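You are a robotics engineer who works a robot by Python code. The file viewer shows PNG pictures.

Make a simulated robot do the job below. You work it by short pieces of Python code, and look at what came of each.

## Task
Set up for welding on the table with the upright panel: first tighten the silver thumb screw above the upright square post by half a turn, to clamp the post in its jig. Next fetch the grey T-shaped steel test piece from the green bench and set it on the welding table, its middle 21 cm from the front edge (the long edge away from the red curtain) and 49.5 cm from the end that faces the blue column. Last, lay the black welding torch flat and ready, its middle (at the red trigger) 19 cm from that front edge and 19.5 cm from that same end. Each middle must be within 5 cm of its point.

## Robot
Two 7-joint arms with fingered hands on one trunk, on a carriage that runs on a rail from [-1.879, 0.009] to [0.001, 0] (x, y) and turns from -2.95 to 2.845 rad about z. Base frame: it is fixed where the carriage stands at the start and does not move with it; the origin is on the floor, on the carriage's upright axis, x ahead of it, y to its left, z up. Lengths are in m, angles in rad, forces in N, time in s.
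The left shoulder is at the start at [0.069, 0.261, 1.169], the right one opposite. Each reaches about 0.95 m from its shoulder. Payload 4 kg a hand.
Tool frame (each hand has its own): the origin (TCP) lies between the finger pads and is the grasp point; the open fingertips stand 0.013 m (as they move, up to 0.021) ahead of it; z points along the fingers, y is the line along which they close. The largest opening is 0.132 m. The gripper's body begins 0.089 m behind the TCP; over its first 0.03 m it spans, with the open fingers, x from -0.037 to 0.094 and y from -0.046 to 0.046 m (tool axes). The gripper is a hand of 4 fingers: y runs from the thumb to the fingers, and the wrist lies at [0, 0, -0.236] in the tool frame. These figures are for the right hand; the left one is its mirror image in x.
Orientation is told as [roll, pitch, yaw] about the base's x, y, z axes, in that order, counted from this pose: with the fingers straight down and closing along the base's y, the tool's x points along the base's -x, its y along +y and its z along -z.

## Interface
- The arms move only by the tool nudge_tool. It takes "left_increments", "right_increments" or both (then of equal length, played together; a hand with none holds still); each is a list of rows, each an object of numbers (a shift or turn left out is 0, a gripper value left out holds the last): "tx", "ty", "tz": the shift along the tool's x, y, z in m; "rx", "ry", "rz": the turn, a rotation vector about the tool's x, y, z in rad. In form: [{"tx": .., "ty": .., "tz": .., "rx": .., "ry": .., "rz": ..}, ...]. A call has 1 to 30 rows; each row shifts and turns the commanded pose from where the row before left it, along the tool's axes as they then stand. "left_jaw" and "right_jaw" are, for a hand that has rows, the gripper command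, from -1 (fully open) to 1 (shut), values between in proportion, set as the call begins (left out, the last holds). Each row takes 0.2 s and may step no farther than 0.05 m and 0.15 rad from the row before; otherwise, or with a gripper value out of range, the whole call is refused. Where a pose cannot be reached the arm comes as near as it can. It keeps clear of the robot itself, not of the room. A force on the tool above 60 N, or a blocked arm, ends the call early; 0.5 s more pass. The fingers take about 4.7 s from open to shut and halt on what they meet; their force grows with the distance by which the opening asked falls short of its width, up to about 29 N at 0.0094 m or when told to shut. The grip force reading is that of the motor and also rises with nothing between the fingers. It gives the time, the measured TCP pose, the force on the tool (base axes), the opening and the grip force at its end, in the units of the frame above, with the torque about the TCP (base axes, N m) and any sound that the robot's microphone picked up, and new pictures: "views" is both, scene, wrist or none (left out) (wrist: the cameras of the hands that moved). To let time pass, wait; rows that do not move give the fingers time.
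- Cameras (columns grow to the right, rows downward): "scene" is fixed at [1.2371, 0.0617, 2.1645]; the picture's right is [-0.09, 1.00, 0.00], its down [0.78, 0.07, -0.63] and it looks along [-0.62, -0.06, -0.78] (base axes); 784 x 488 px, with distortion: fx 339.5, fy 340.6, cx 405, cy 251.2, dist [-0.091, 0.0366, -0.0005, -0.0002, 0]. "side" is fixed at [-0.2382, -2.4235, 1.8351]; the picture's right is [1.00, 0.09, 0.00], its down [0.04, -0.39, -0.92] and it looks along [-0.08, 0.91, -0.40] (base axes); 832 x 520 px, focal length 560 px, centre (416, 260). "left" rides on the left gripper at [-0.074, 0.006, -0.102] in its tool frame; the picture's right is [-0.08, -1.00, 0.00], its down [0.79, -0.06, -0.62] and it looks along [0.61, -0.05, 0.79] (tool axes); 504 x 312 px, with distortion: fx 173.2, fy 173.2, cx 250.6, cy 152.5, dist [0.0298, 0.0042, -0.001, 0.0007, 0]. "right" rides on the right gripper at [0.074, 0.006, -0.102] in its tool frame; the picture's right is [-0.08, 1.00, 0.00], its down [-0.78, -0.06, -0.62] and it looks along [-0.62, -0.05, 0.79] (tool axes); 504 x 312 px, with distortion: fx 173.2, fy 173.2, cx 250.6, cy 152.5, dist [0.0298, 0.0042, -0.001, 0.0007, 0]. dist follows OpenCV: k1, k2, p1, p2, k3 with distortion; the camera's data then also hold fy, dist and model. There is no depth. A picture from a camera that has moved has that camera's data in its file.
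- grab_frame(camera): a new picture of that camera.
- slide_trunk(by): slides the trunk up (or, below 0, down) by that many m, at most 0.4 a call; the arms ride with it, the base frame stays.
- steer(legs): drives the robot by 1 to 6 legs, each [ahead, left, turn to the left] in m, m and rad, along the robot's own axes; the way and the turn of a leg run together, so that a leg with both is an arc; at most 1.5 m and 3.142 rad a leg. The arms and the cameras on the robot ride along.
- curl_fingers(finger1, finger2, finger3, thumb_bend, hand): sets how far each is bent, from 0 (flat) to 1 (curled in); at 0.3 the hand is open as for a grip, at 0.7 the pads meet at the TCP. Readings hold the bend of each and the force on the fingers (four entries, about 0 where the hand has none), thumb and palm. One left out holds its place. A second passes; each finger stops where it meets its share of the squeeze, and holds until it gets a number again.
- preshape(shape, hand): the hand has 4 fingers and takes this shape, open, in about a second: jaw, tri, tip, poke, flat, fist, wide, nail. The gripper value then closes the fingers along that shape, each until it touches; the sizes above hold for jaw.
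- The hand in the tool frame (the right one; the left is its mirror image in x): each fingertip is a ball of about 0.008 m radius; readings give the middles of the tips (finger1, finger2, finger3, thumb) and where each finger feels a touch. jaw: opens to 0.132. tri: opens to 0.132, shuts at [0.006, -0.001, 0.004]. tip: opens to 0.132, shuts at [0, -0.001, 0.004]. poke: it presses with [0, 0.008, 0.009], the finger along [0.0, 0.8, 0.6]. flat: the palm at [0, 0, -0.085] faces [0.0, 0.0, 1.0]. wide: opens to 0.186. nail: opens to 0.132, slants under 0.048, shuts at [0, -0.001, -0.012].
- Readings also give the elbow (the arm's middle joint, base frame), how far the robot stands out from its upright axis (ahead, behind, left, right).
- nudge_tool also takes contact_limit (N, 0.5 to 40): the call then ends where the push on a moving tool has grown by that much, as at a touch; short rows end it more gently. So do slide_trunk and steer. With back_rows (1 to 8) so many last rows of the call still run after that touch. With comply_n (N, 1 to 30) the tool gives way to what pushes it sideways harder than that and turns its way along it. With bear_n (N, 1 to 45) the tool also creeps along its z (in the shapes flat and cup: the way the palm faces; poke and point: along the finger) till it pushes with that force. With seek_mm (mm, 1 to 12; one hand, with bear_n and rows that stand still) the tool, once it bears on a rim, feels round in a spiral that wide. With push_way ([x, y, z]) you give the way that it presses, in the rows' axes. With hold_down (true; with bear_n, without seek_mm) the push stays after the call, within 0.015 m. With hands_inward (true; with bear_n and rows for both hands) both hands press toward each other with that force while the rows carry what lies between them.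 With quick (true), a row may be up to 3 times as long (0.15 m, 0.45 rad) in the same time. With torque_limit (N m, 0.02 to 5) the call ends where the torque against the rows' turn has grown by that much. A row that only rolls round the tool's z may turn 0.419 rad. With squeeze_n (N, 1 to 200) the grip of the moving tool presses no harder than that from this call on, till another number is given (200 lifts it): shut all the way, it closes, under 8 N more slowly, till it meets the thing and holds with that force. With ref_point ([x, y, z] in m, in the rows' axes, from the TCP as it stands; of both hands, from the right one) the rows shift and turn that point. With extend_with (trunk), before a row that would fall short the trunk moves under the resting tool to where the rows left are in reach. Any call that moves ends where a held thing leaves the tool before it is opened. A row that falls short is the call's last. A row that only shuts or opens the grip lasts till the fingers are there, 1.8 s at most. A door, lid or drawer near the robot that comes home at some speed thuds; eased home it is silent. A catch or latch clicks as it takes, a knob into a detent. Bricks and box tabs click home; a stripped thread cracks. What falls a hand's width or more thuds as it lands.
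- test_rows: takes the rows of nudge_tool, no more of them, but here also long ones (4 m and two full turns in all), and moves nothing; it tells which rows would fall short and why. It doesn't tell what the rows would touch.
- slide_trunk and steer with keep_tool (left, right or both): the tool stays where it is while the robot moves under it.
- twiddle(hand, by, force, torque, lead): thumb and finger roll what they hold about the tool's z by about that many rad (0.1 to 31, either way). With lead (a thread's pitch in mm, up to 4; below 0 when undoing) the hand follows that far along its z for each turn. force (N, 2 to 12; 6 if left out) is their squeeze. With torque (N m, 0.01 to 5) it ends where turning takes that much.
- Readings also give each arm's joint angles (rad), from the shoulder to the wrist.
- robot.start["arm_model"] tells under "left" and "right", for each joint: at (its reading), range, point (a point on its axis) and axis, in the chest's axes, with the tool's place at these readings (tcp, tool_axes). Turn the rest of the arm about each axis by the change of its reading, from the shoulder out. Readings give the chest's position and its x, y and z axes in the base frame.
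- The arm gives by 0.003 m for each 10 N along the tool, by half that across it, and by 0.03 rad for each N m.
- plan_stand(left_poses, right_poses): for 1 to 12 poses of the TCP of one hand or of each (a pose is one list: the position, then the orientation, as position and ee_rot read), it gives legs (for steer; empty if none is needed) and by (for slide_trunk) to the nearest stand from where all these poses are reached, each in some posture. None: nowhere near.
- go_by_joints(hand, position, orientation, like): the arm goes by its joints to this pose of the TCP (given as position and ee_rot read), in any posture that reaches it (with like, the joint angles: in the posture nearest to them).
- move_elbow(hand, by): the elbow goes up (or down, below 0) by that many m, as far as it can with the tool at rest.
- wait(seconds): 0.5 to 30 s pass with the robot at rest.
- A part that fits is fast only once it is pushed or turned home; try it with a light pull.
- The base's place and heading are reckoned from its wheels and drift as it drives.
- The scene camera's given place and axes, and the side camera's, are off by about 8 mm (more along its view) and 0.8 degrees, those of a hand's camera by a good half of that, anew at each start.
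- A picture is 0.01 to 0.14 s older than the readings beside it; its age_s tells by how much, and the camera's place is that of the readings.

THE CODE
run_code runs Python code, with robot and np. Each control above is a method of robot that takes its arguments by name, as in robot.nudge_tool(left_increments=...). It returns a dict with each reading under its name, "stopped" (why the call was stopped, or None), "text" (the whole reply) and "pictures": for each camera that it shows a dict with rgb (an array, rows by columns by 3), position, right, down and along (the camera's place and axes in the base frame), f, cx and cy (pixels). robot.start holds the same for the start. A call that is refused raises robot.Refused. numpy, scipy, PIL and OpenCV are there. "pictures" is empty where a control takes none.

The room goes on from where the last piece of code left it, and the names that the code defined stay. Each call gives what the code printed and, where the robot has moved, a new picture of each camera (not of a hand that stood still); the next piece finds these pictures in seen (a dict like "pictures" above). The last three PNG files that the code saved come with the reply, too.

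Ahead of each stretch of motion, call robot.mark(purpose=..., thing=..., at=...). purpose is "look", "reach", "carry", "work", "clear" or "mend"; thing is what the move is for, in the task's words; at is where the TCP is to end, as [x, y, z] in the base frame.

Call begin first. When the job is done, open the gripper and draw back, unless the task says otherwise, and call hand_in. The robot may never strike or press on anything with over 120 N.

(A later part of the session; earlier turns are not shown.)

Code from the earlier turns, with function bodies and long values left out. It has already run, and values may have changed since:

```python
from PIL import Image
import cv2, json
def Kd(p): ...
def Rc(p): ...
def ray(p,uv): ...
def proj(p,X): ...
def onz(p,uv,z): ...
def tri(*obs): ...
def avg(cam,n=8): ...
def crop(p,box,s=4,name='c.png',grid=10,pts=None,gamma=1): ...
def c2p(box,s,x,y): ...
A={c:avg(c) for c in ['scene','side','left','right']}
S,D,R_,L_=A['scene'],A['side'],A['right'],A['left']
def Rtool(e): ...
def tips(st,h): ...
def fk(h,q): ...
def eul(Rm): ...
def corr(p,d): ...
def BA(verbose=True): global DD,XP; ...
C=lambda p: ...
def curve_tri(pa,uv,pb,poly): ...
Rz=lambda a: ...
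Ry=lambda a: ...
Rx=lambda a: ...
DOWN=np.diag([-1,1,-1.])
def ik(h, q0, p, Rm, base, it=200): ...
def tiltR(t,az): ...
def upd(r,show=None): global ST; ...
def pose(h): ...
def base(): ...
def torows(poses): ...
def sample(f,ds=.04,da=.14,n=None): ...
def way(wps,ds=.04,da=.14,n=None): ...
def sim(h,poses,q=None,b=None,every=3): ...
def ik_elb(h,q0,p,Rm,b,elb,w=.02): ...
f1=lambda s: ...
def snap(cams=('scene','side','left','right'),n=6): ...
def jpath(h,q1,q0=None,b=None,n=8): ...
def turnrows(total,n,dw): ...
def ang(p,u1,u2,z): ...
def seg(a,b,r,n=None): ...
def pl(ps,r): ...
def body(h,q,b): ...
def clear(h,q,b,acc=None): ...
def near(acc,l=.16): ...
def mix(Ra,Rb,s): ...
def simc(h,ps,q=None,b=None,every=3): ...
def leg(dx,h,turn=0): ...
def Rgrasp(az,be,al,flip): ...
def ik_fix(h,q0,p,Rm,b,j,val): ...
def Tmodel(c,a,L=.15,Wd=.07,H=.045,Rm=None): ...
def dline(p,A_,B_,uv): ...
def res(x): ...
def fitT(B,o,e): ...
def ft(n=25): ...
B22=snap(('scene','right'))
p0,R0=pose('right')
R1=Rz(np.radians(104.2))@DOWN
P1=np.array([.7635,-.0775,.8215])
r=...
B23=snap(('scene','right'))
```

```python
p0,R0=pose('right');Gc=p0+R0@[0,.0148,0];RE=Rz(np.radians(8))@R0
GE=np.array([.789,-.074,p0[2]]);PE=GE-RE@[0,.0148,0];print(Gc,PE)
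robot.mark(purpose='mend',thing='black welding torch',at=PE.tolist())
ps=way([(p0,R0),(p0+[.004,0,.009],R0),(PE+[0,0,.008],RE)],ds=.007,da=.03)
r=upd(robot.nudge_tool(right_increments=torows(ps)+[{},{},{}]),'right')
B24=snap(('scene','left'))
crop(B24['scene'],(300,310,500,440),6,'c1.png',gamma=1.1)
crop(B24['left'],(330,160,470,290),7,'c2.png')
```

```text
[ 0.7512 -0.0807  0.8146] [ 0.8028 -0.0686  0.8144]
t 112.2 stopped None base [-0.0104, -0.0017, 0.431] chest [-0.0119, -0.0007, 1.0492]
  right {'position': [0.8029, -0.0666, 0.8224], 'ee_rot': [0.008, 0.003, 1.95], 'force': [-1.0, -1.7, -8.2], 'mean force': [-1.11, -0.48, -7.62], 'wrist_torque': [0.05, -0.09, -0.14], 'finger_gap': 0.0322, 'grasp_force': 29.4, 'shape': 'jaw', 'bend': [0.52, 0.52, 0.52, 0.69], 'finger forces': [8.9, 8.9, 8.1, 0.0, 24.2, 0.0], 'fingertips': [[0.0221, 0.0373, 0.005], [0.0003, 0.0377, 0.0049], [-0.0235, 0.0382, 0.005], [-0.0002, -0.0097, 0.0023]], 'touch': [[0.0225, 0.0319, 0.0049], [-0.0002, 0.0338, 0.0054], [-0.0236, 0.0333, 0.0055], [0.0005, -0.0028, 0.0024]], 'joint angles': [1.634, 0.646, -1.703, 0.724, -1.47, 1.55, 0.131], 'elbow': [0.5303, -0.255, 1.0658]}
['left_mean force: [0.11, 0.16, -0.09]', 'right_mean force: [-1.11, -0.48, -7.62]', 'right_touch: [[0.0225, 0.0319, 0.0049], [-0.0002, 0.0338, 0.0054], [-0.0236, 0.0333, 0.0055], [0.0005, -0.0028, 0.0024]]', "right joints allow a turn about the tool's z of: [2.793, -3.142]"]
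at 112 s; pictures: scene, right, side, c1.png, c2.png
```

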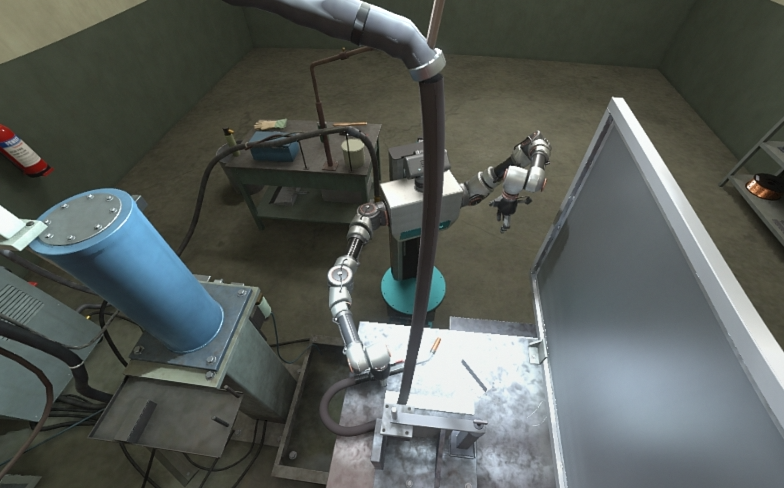

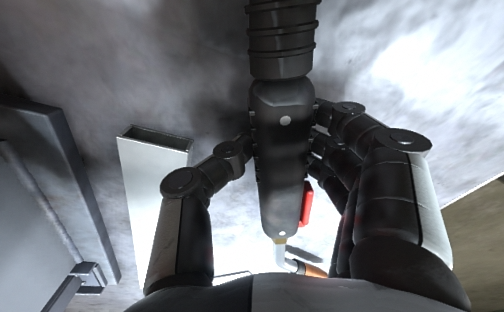

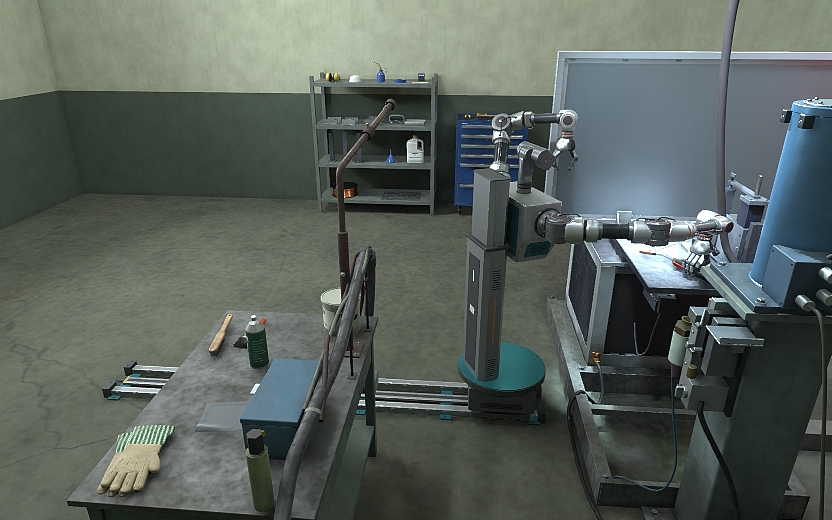

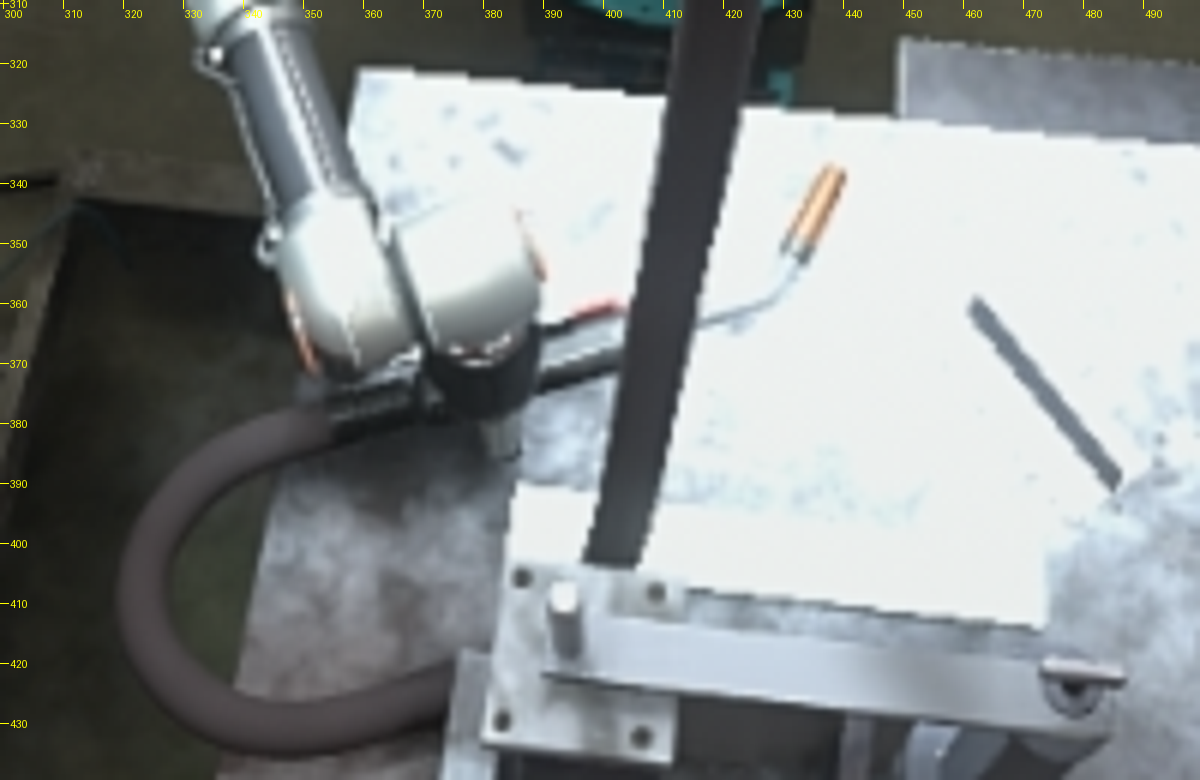

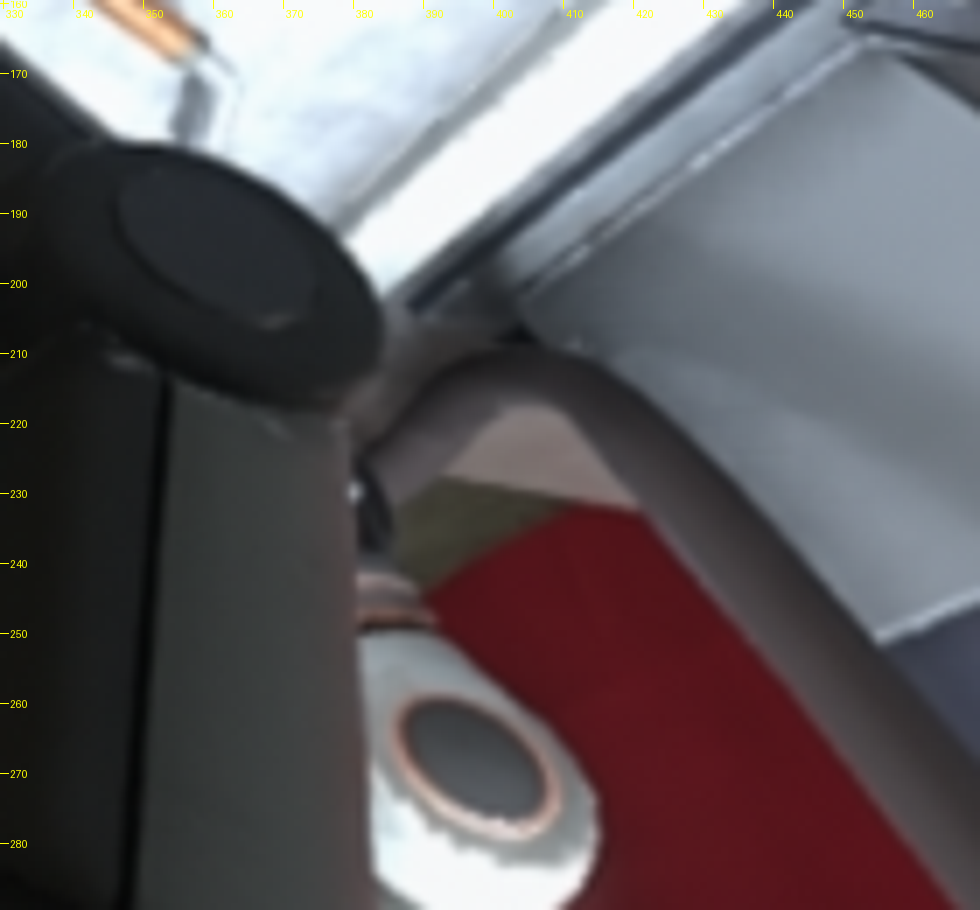

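```python
p0,R0=pose('right');Gc=p0+R0@[0,.0148,0];RE=Rz(np.radians(-3))@R0
PE=Gc+[-.001,0,-.004]-RE@[0,.0148,0]
r=upd(robot.nudge_tool(right_increments=torows(way([(p0,R0),(PE,RE)],n=3))+[{},{}]),'right')
```

```text
t 114.0 stopped None base [-0.0104, -0.0017, 0.431] chest [-0.0119, -0.0006, 1.0492]
  right {'position': [0.8008, -0.0684, 0.8188], 'ee_rot': [0.002, 0.0, 1.901], 'force': [-1.0, 0.5, -7.1], 'mean force': [-1.27, 0.45, -8.08], 'wrist_torque': [0.1, -0.13, -0.05], 'finger_gap': 0.0319, 'grasp_force': 28.9, 'shape': 'jaw', 'bend': [0.52, 0.52, 0.52, 0.69], 'finger forces': [8.1, 8.8, 8.6, 0.0, 24.0, 0.0], 'fingertips': [[0.0228, 0.0376, 0.0053], [0.0003, 0.0377, 0.0049], [-0.0235, 0.0382, 0.005], [-0.0002, -0.0097, 0.0023]], 'touch': [[0.023, 0.0325, 0.0044], [-0.0005, 0.0315, 0.0055], [-0.0228, 0.0339, 0.0052], [0.0, -0.003, 0.0034]], 'joint angles': [1.63, 0.654, -1.702, 0.74, -1.47, 1.543, 0.183], 'elbow': [0.529, -0.2607, 1.0636]}
['left_mean force: [0.15, -0.07, 0.1]', 'right_mean force: [-1.27, 0.45, -8.08]', 'right_touch: [[0.023, 0.0325, 0.0044], [-0.0005, 0.0315, 0.0055], [-0.0228, 0.0339, 0.0052], [0.0, -0.003, 0.0034]]', "right joints allow a turn about the tool's z of: [2.793, -3.142]"]
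at 114 s; pictures: scene, side
```

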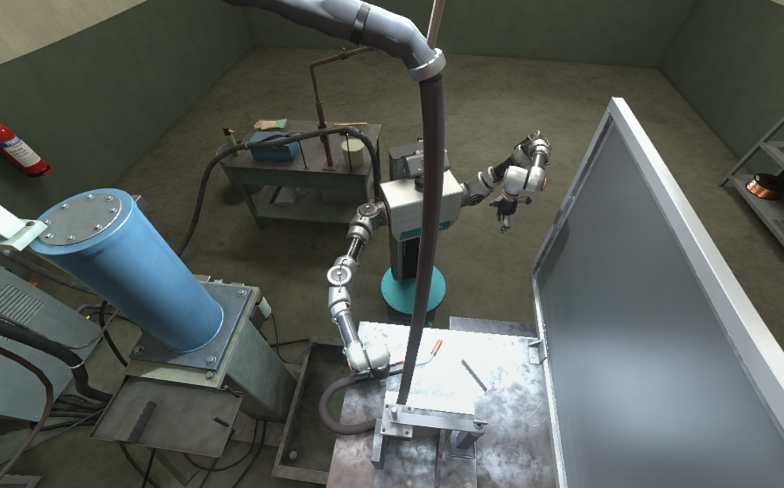

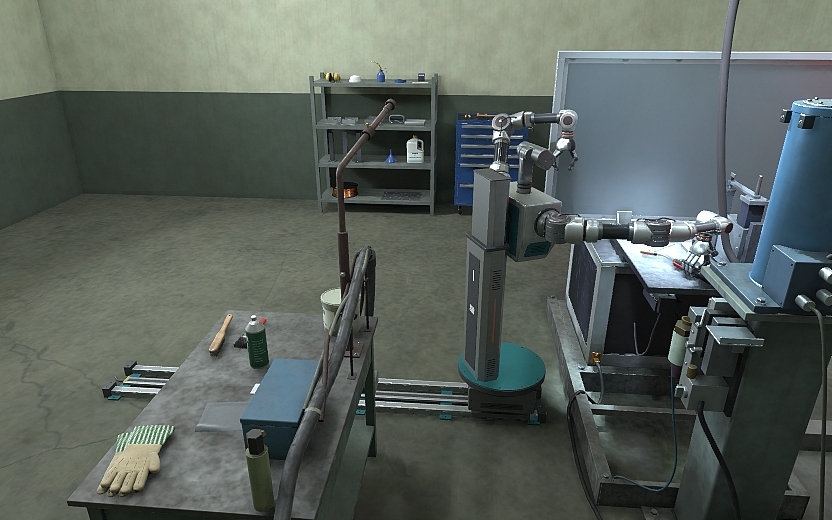

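```python
p0,R0=pose('right');RE=Rz(np.radians(-.8))@R0
r=upd(robot.nudge_tool(right_increments=torows(way([(p0,R0),(p0+[0,0,-.007],RE)],n=4)),contact_limit=11),'right')
if r['right_force'][2]>-4:
    robot.mark(purpose='clear',thing='black welding torch',at=[.58,-.17,1.0])
    r=upd(robot.curl_fingers(finger1=.47,finger2=.47,finger3=.47,thumb_bend=.64,hand='right'),'right')
B25=snap(('scene','right'))
crop(B25['scene'],(300,310,500,440),6,'c1.png',gamma=1.1)
crop(B25['right'],(110,40,370,280),4,'c2.png',gamma=.7,pts=[(284.3,120.7),(282.7,233)])
```

```text
t 115.3 stopped None base [-0.0104, -0.0016, 0.431] chest [-0.0124, -0.0005, 1.0493]
  right {'position': [0.8005, -0.0676, 0.8127], 'ee_rot': [0.005, 0.0, 1.885], 'force': [-2.4, 0.1, -3.8], 'wrist_torque': [0.01, 0.01, 0.06], 'finger_gap': 0.0316, 'grasp_force': 29.1, 'shape': 'jaw', 'bend': [0.52, 0.52, 0.52, 0.69], 'finger forces': [8.6, 9.1, 8.7, 0.0, 23.7, 0.1], 'fingertips': [[0.0228, 0.0376, 0.0053], [0.0003, 0.0377, 0.0049], [-0.0235, 0.0382, 0.005], [-0.0002, -0.0097, 0.0023]], 'touch': [[0.0234, 0.0321, 0.0055], [0.0004, 0.0315, 0.005], [-0.0224, 0.0335, 0.005], [0.0004, -0.0033, 0.0032]], 'joint angles': [1.62, 0.654, -1.702, 0.737, -1.468, 1.538, 0.199], 'elbow': [0.5278, -0.2592, 1.0624]}
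['right_touch: [[0.0234, 0.0321, 0.0055], [0.0004, 0.0315, 0.005], [-0.0224, 0.0335, 0.005], [0.0004, -0.0033, 0.0032]]', "right joints allow a turn about the tool's z of: [2.793, -3.142]"]
t 116.6 stopped None base [-0.0104, -0.0017, 0.431] chest [-0.0127, -0.0007, 1.0504]
  right {'position': [0.8008, -0.0671, 0.8126], 'ee_rot': [0.003, 0.0, 1.884], 'force': [1.7, 0.2, 2.5], 'mean force': [-0.15, 0.07, 0.2], 'wrist_torque': [0.02, -0.07, 0.0], 'finger_gap': 0.0523, 'grasp_force': 0.8, 'shape': 'fingers', 'bend': [0.48, 0.48, 0.47, 0.65], 'finger forces': [0.0, 0.0, 0.0, 0.0, 2.4, 0.0], 'fingertips': [[0.023, 0.0452, 0.0041], [-0.0005, 0.0443, 0.0052], [-0.0231, 0.047, 0.0053], [0.0001, -0.0185, 0.0043]], 'touch': [None, None, None, [0.0, -0.02, 0.015]], 'joint angles': [1.62, 0.651, -1.702, 0.731, -1.468, 1.536, 0.197], 'elbow': [0.5301, -0.259, 1.0614]}
['left_mean force: [0.02, 0.06, 0.0]', 'right_mean force: [-0.15, 0.07, 0.2]', 'right_touch: [-, -, -, [0.0, -0.02, 0.015]]']
at 117 s; pictures: scene, right, side, c1.png, c2.png
```

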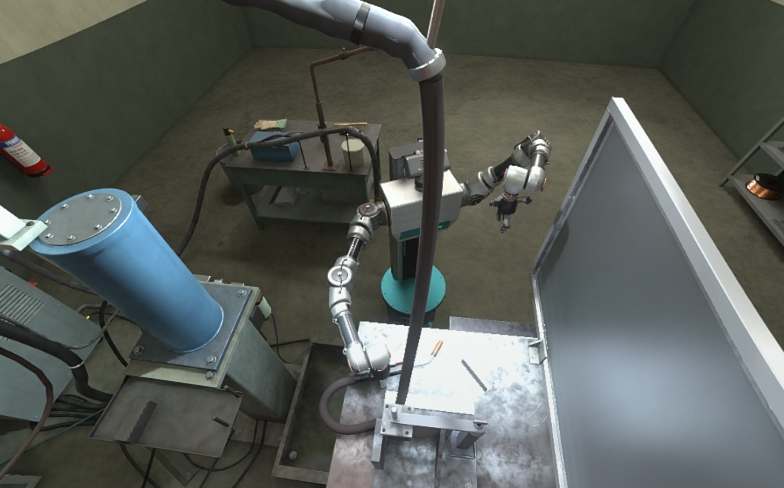

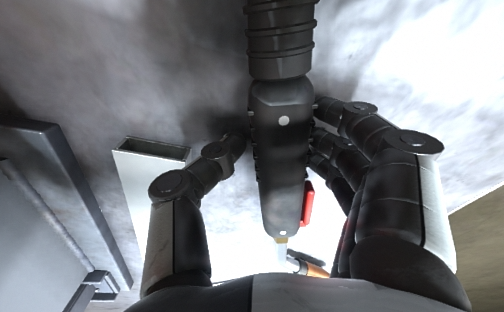

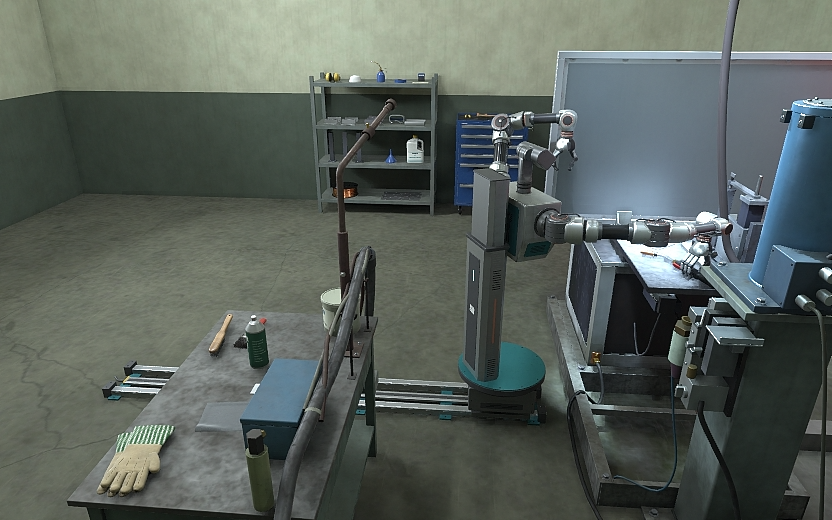

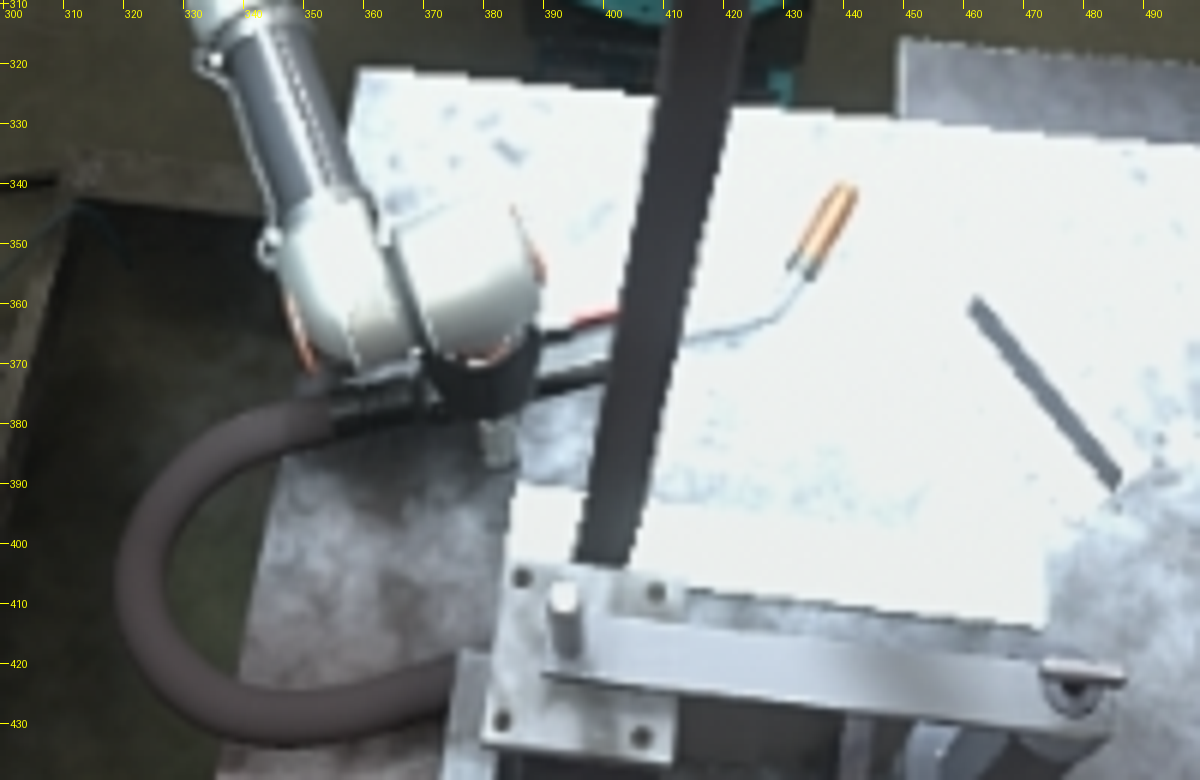

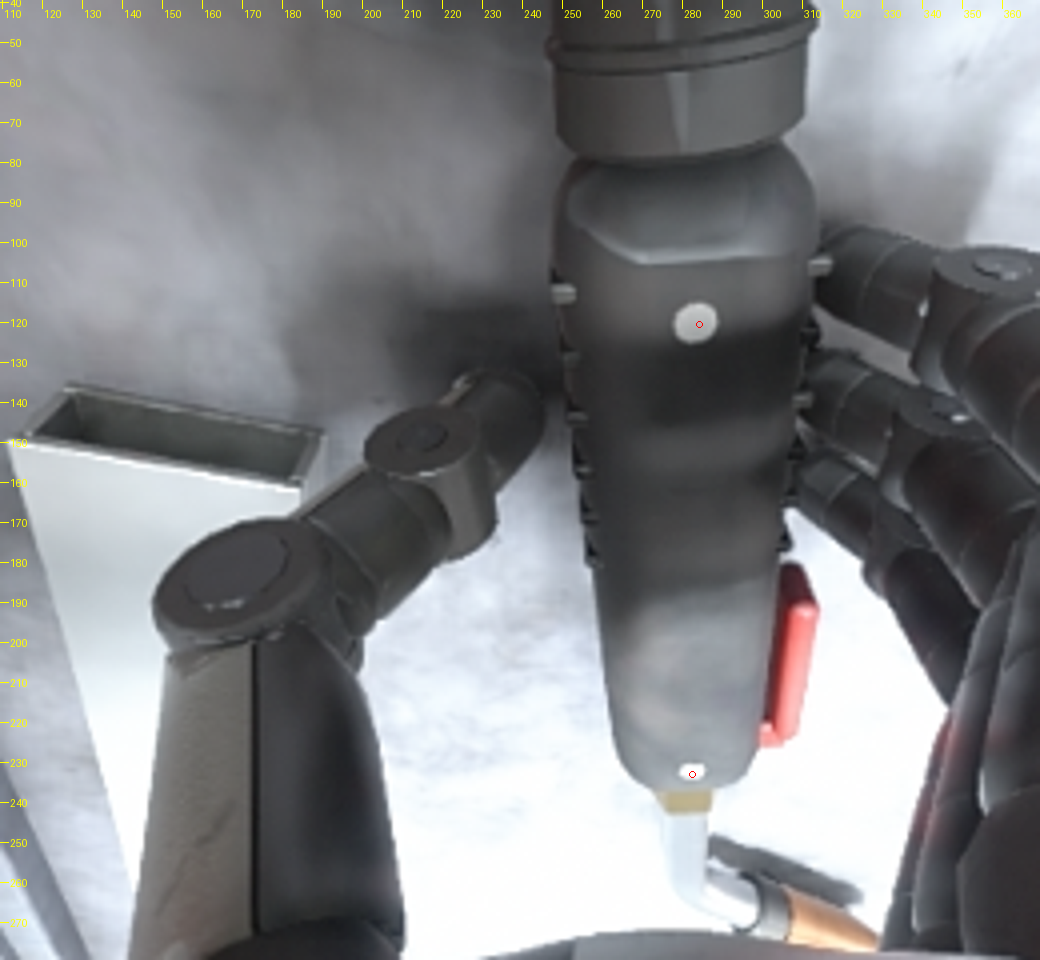

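```python
p0,R0=pose('right')
robot.mark(purpose='clear',thing='black welding torch',at=[.56,-.16,1.02])
r=upd(robot.nudge_tool(right_increments=torows([(p0+[0,0,z],R0) for z in (0,.008,.025,.05)])))
p0,R0=pose('right')
ps=way([(p0,R0),(p0+[-.03,-.008,.04],R0),(np.array([.56,-.16,1.02]),R0)],ds=.025)
r=upd(robot.nudge_tool(right_increments=torows(ps),right_jaw=-1),'right')
B26=snap(('scene','side','right','left'))
r=upd(robot.wait(seconds=3))
B27=snap(('scene','side','right','left'))
tg=np.array([[.558+.19,-.2048+.195,.817],[.558+.21,-.2048+.495,.82]])
crop(B27['scene'],(300,310,510,440),6,'c1.png',gamma=1.2,pts=proj(C(S),tg))
crop(B27['side'],(610,215,730,300),9,'c2.png',pts=proj(C(D),tg))
crop(B27['right'],(0,40,330,312),3,'c3.png',pts=proj(C(B27['right']),tg),grid=20)
for a,b,nm in [(B26,B27,'3 s'),(B25,B27,'since release')]:
    g=[cv2.cvtColor(x['scene']['rgb'][335:368,420:450],cv2.COLOR_RGB2GRAY).astype(np.float32) for x in (a,b)]
    print(nm,'nozzle shift px',cv2.phaseCorrelate(*g))
```

```text
t 118.2 stopped None base [-0.0104, -0.0017, 0.431] chest [-0.0125, -0.0008, 1.0504]
["right joints allow a turn about the tool's z of: [2.793, -3.142]"]
t 121.3 stopped None base [-0.0104, -0.0017, 0.431] chest [-0.014, -0.0005, 1.0497]
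  right {'position': [0.5596, -0.1626, 1.0236], 'ee_rot': [0.003, 0.0, 1.885], 'force': [0.1, -0.2, -0.2], 'wrist_torque': [0.0, 0.01, -0.02], 'finger_gap': 0.132, 'grasp_force': 0.1, 'shape': 'jaw', 'bend': [0.3, 0.3, 0.3, 0.3], 'finger forces': [0.1, 0.1, 0.0, 0.1, 0.0, 0.1], 'fingertips': [[0.0222, 0.0738, 0.0064], [0.0, 0.0737, 0.0065], [-0.0239, 0.0735, 0.0052], [-0.0005, -0.0761, 0.0032]], 'joint angles': [2.037, 1.168, -1.571, 1.738, -1.302, 1.96, 0.745], 'elbow': [0.4424, -0.4407, 1.128]}
["right joints allow a turn about the tool's z of: [2.269, -3.665]"]
t 124.3 stopped None base [-0.0104, -0.0017, 0.431] chest [-0.0137, -0.0005, 1.0497]
['left_mean force: [-0.02, -0.12, -0.13]', 'right_mean force: [-0.12, 0.02, -0.11]']
3 s nozzle shift px ((0.015141315003644351, 0.01955456260551003), 1.010987369550599)
since release nozzle shift px ((0.02525412629015733, 0.10046589714245258), 1.0372485291074824)
at 124 s; pictures: scene, right, side, c1.png, c2.png, c3.png
```

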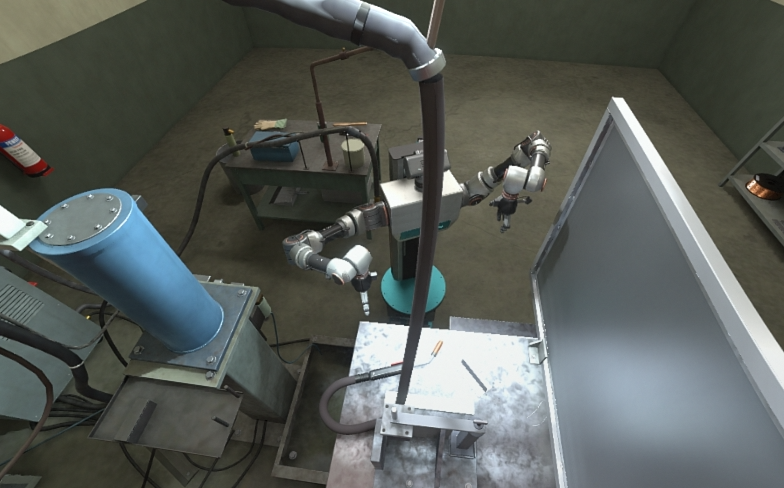

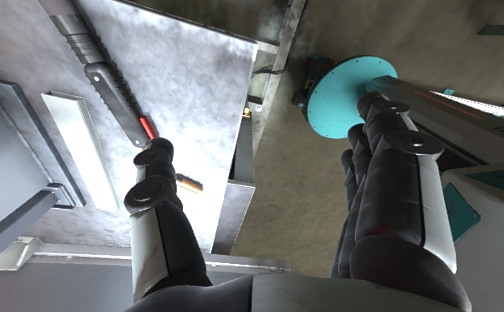

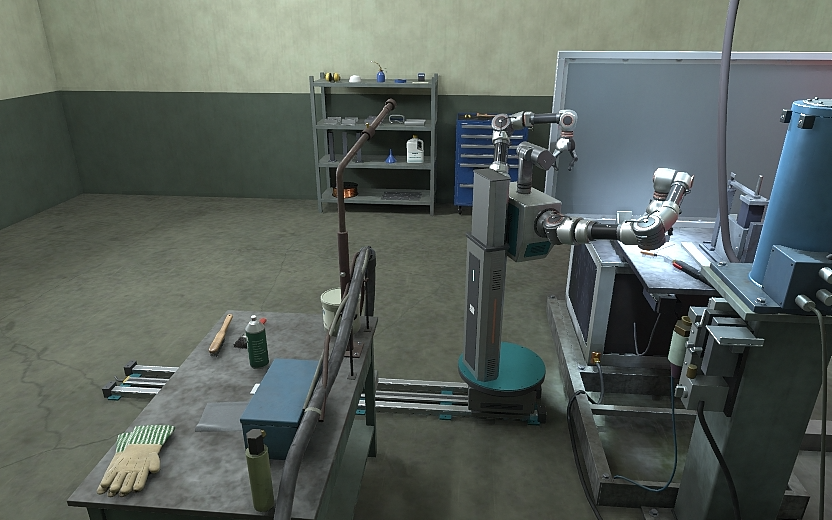

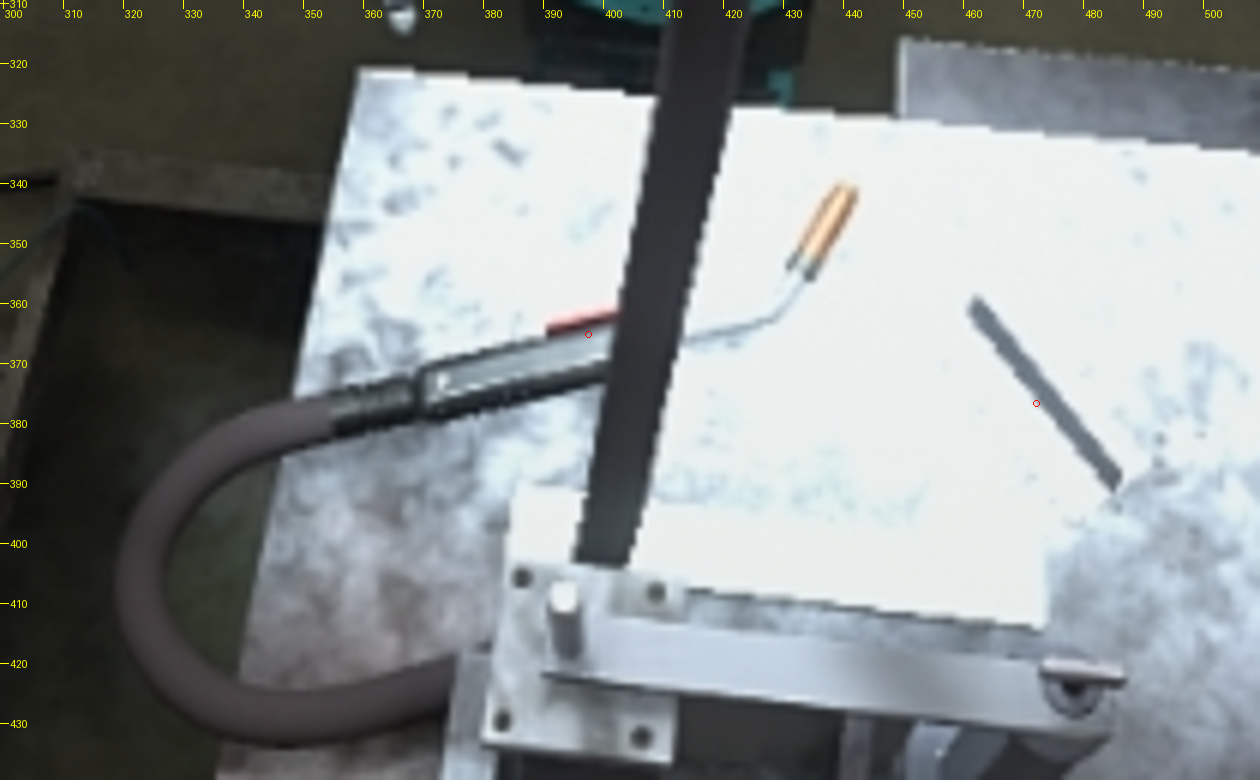

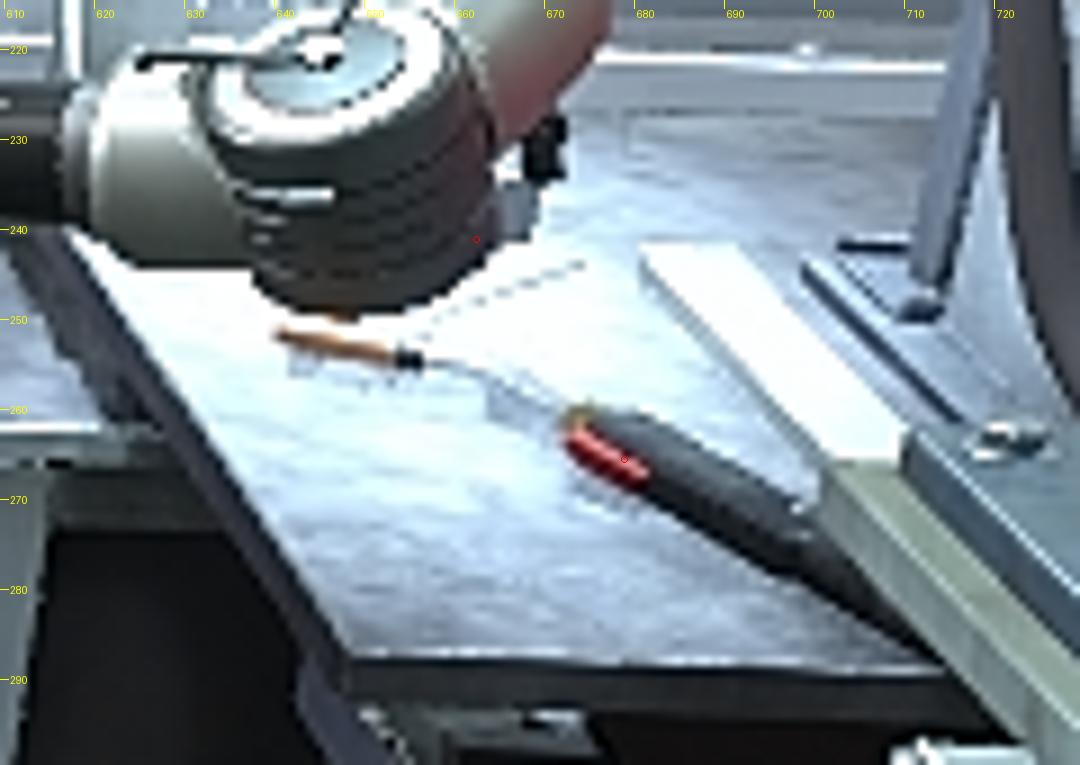

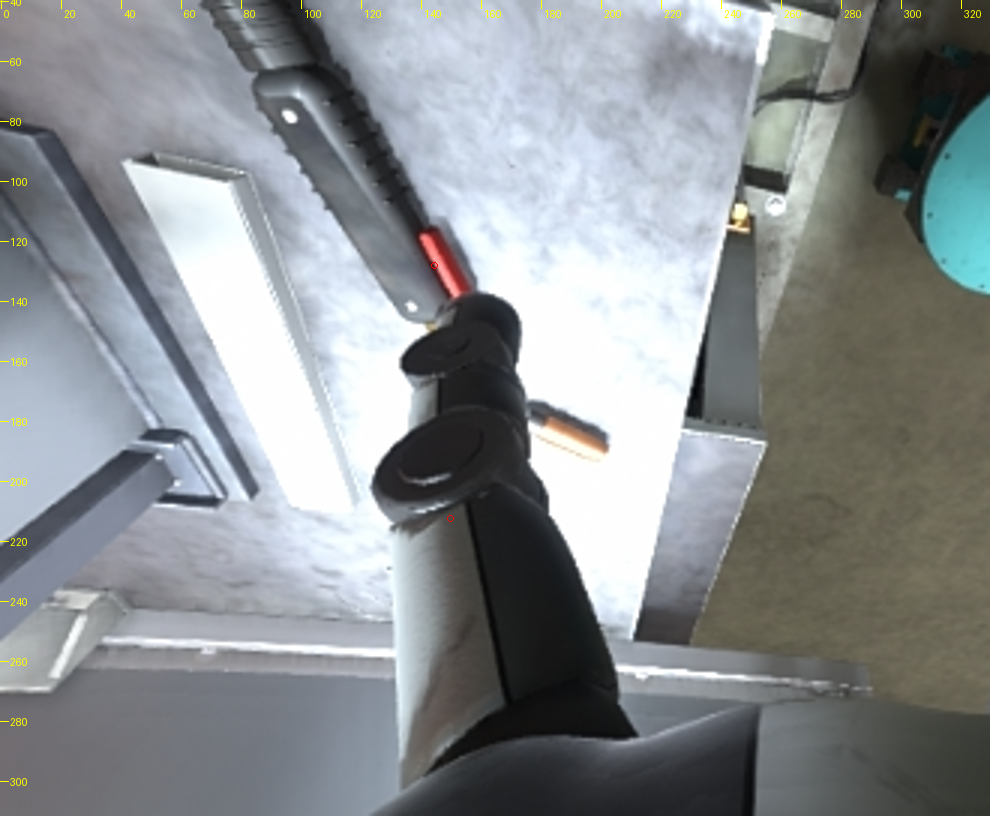

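```python
c0=XP['corner']
tr,e=tri((C(S),(397.3,362.7)),(C(D),(677,265)));print('trigger',tr,e,(tr-c0)[:2])
tm=(onz(C(S),(462,358.6),.846)+onz(C(S),(486.6,389),.846))/2;print('T',tm,(tm-c0)[:2])
print('nozzle',tri((C(S),(440.7,341)),(C(D),(640.5,251.5))))
def diff(c):
    a,b=A[c]['rgb'].astype(float),B27[c]['rgb'].astype(float);b*=np.median(a)/np.median(b)
    return np.clip(.35*a+np.abs(a-b).max(2)[...,None]*np.array([3,0,0]),0,255).astype(np.uint8)
Image.fromarray(diff('side')).save('c1.png');Image.fromarray(diff('scene')).save('c2.png')
```

```text
trigger [ 0.7386 -0.0117  0.8204] [array([ 0., -0.]), array([0., 0.])] [0.18   0.1934]
T [0.763  0.2931 0.846 ] [0.2044 0.4983]
nozzle (array([0.6254, 0.1597, 0.8128]), [array([-0.1,  0.2]), array([-0.2, -0.1])])
at 124 s; pictures: c1.png, c2.png
```

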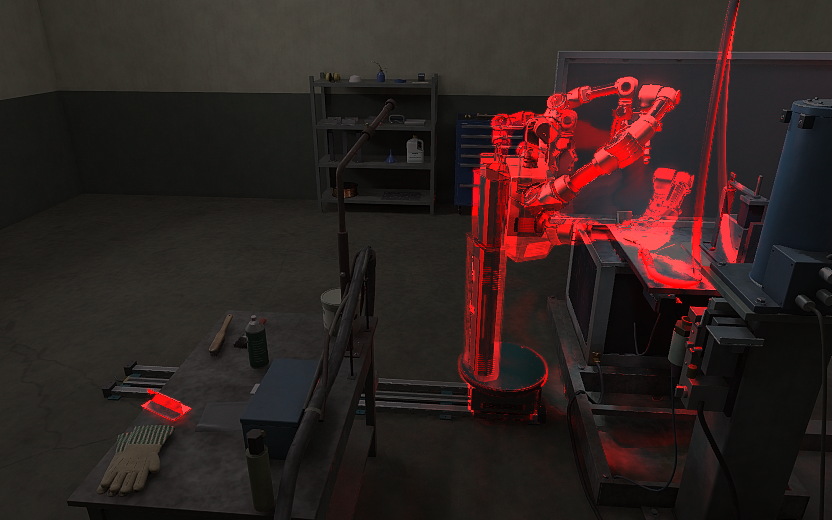

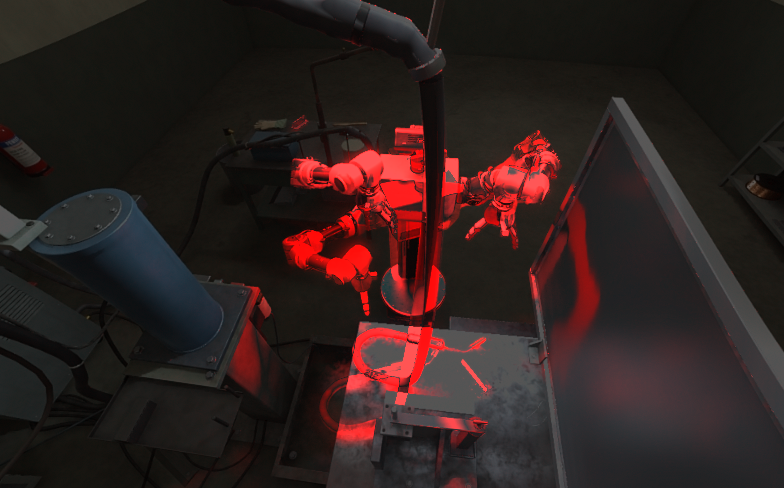

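Request:
hand_in()

```text
Handed in.
```

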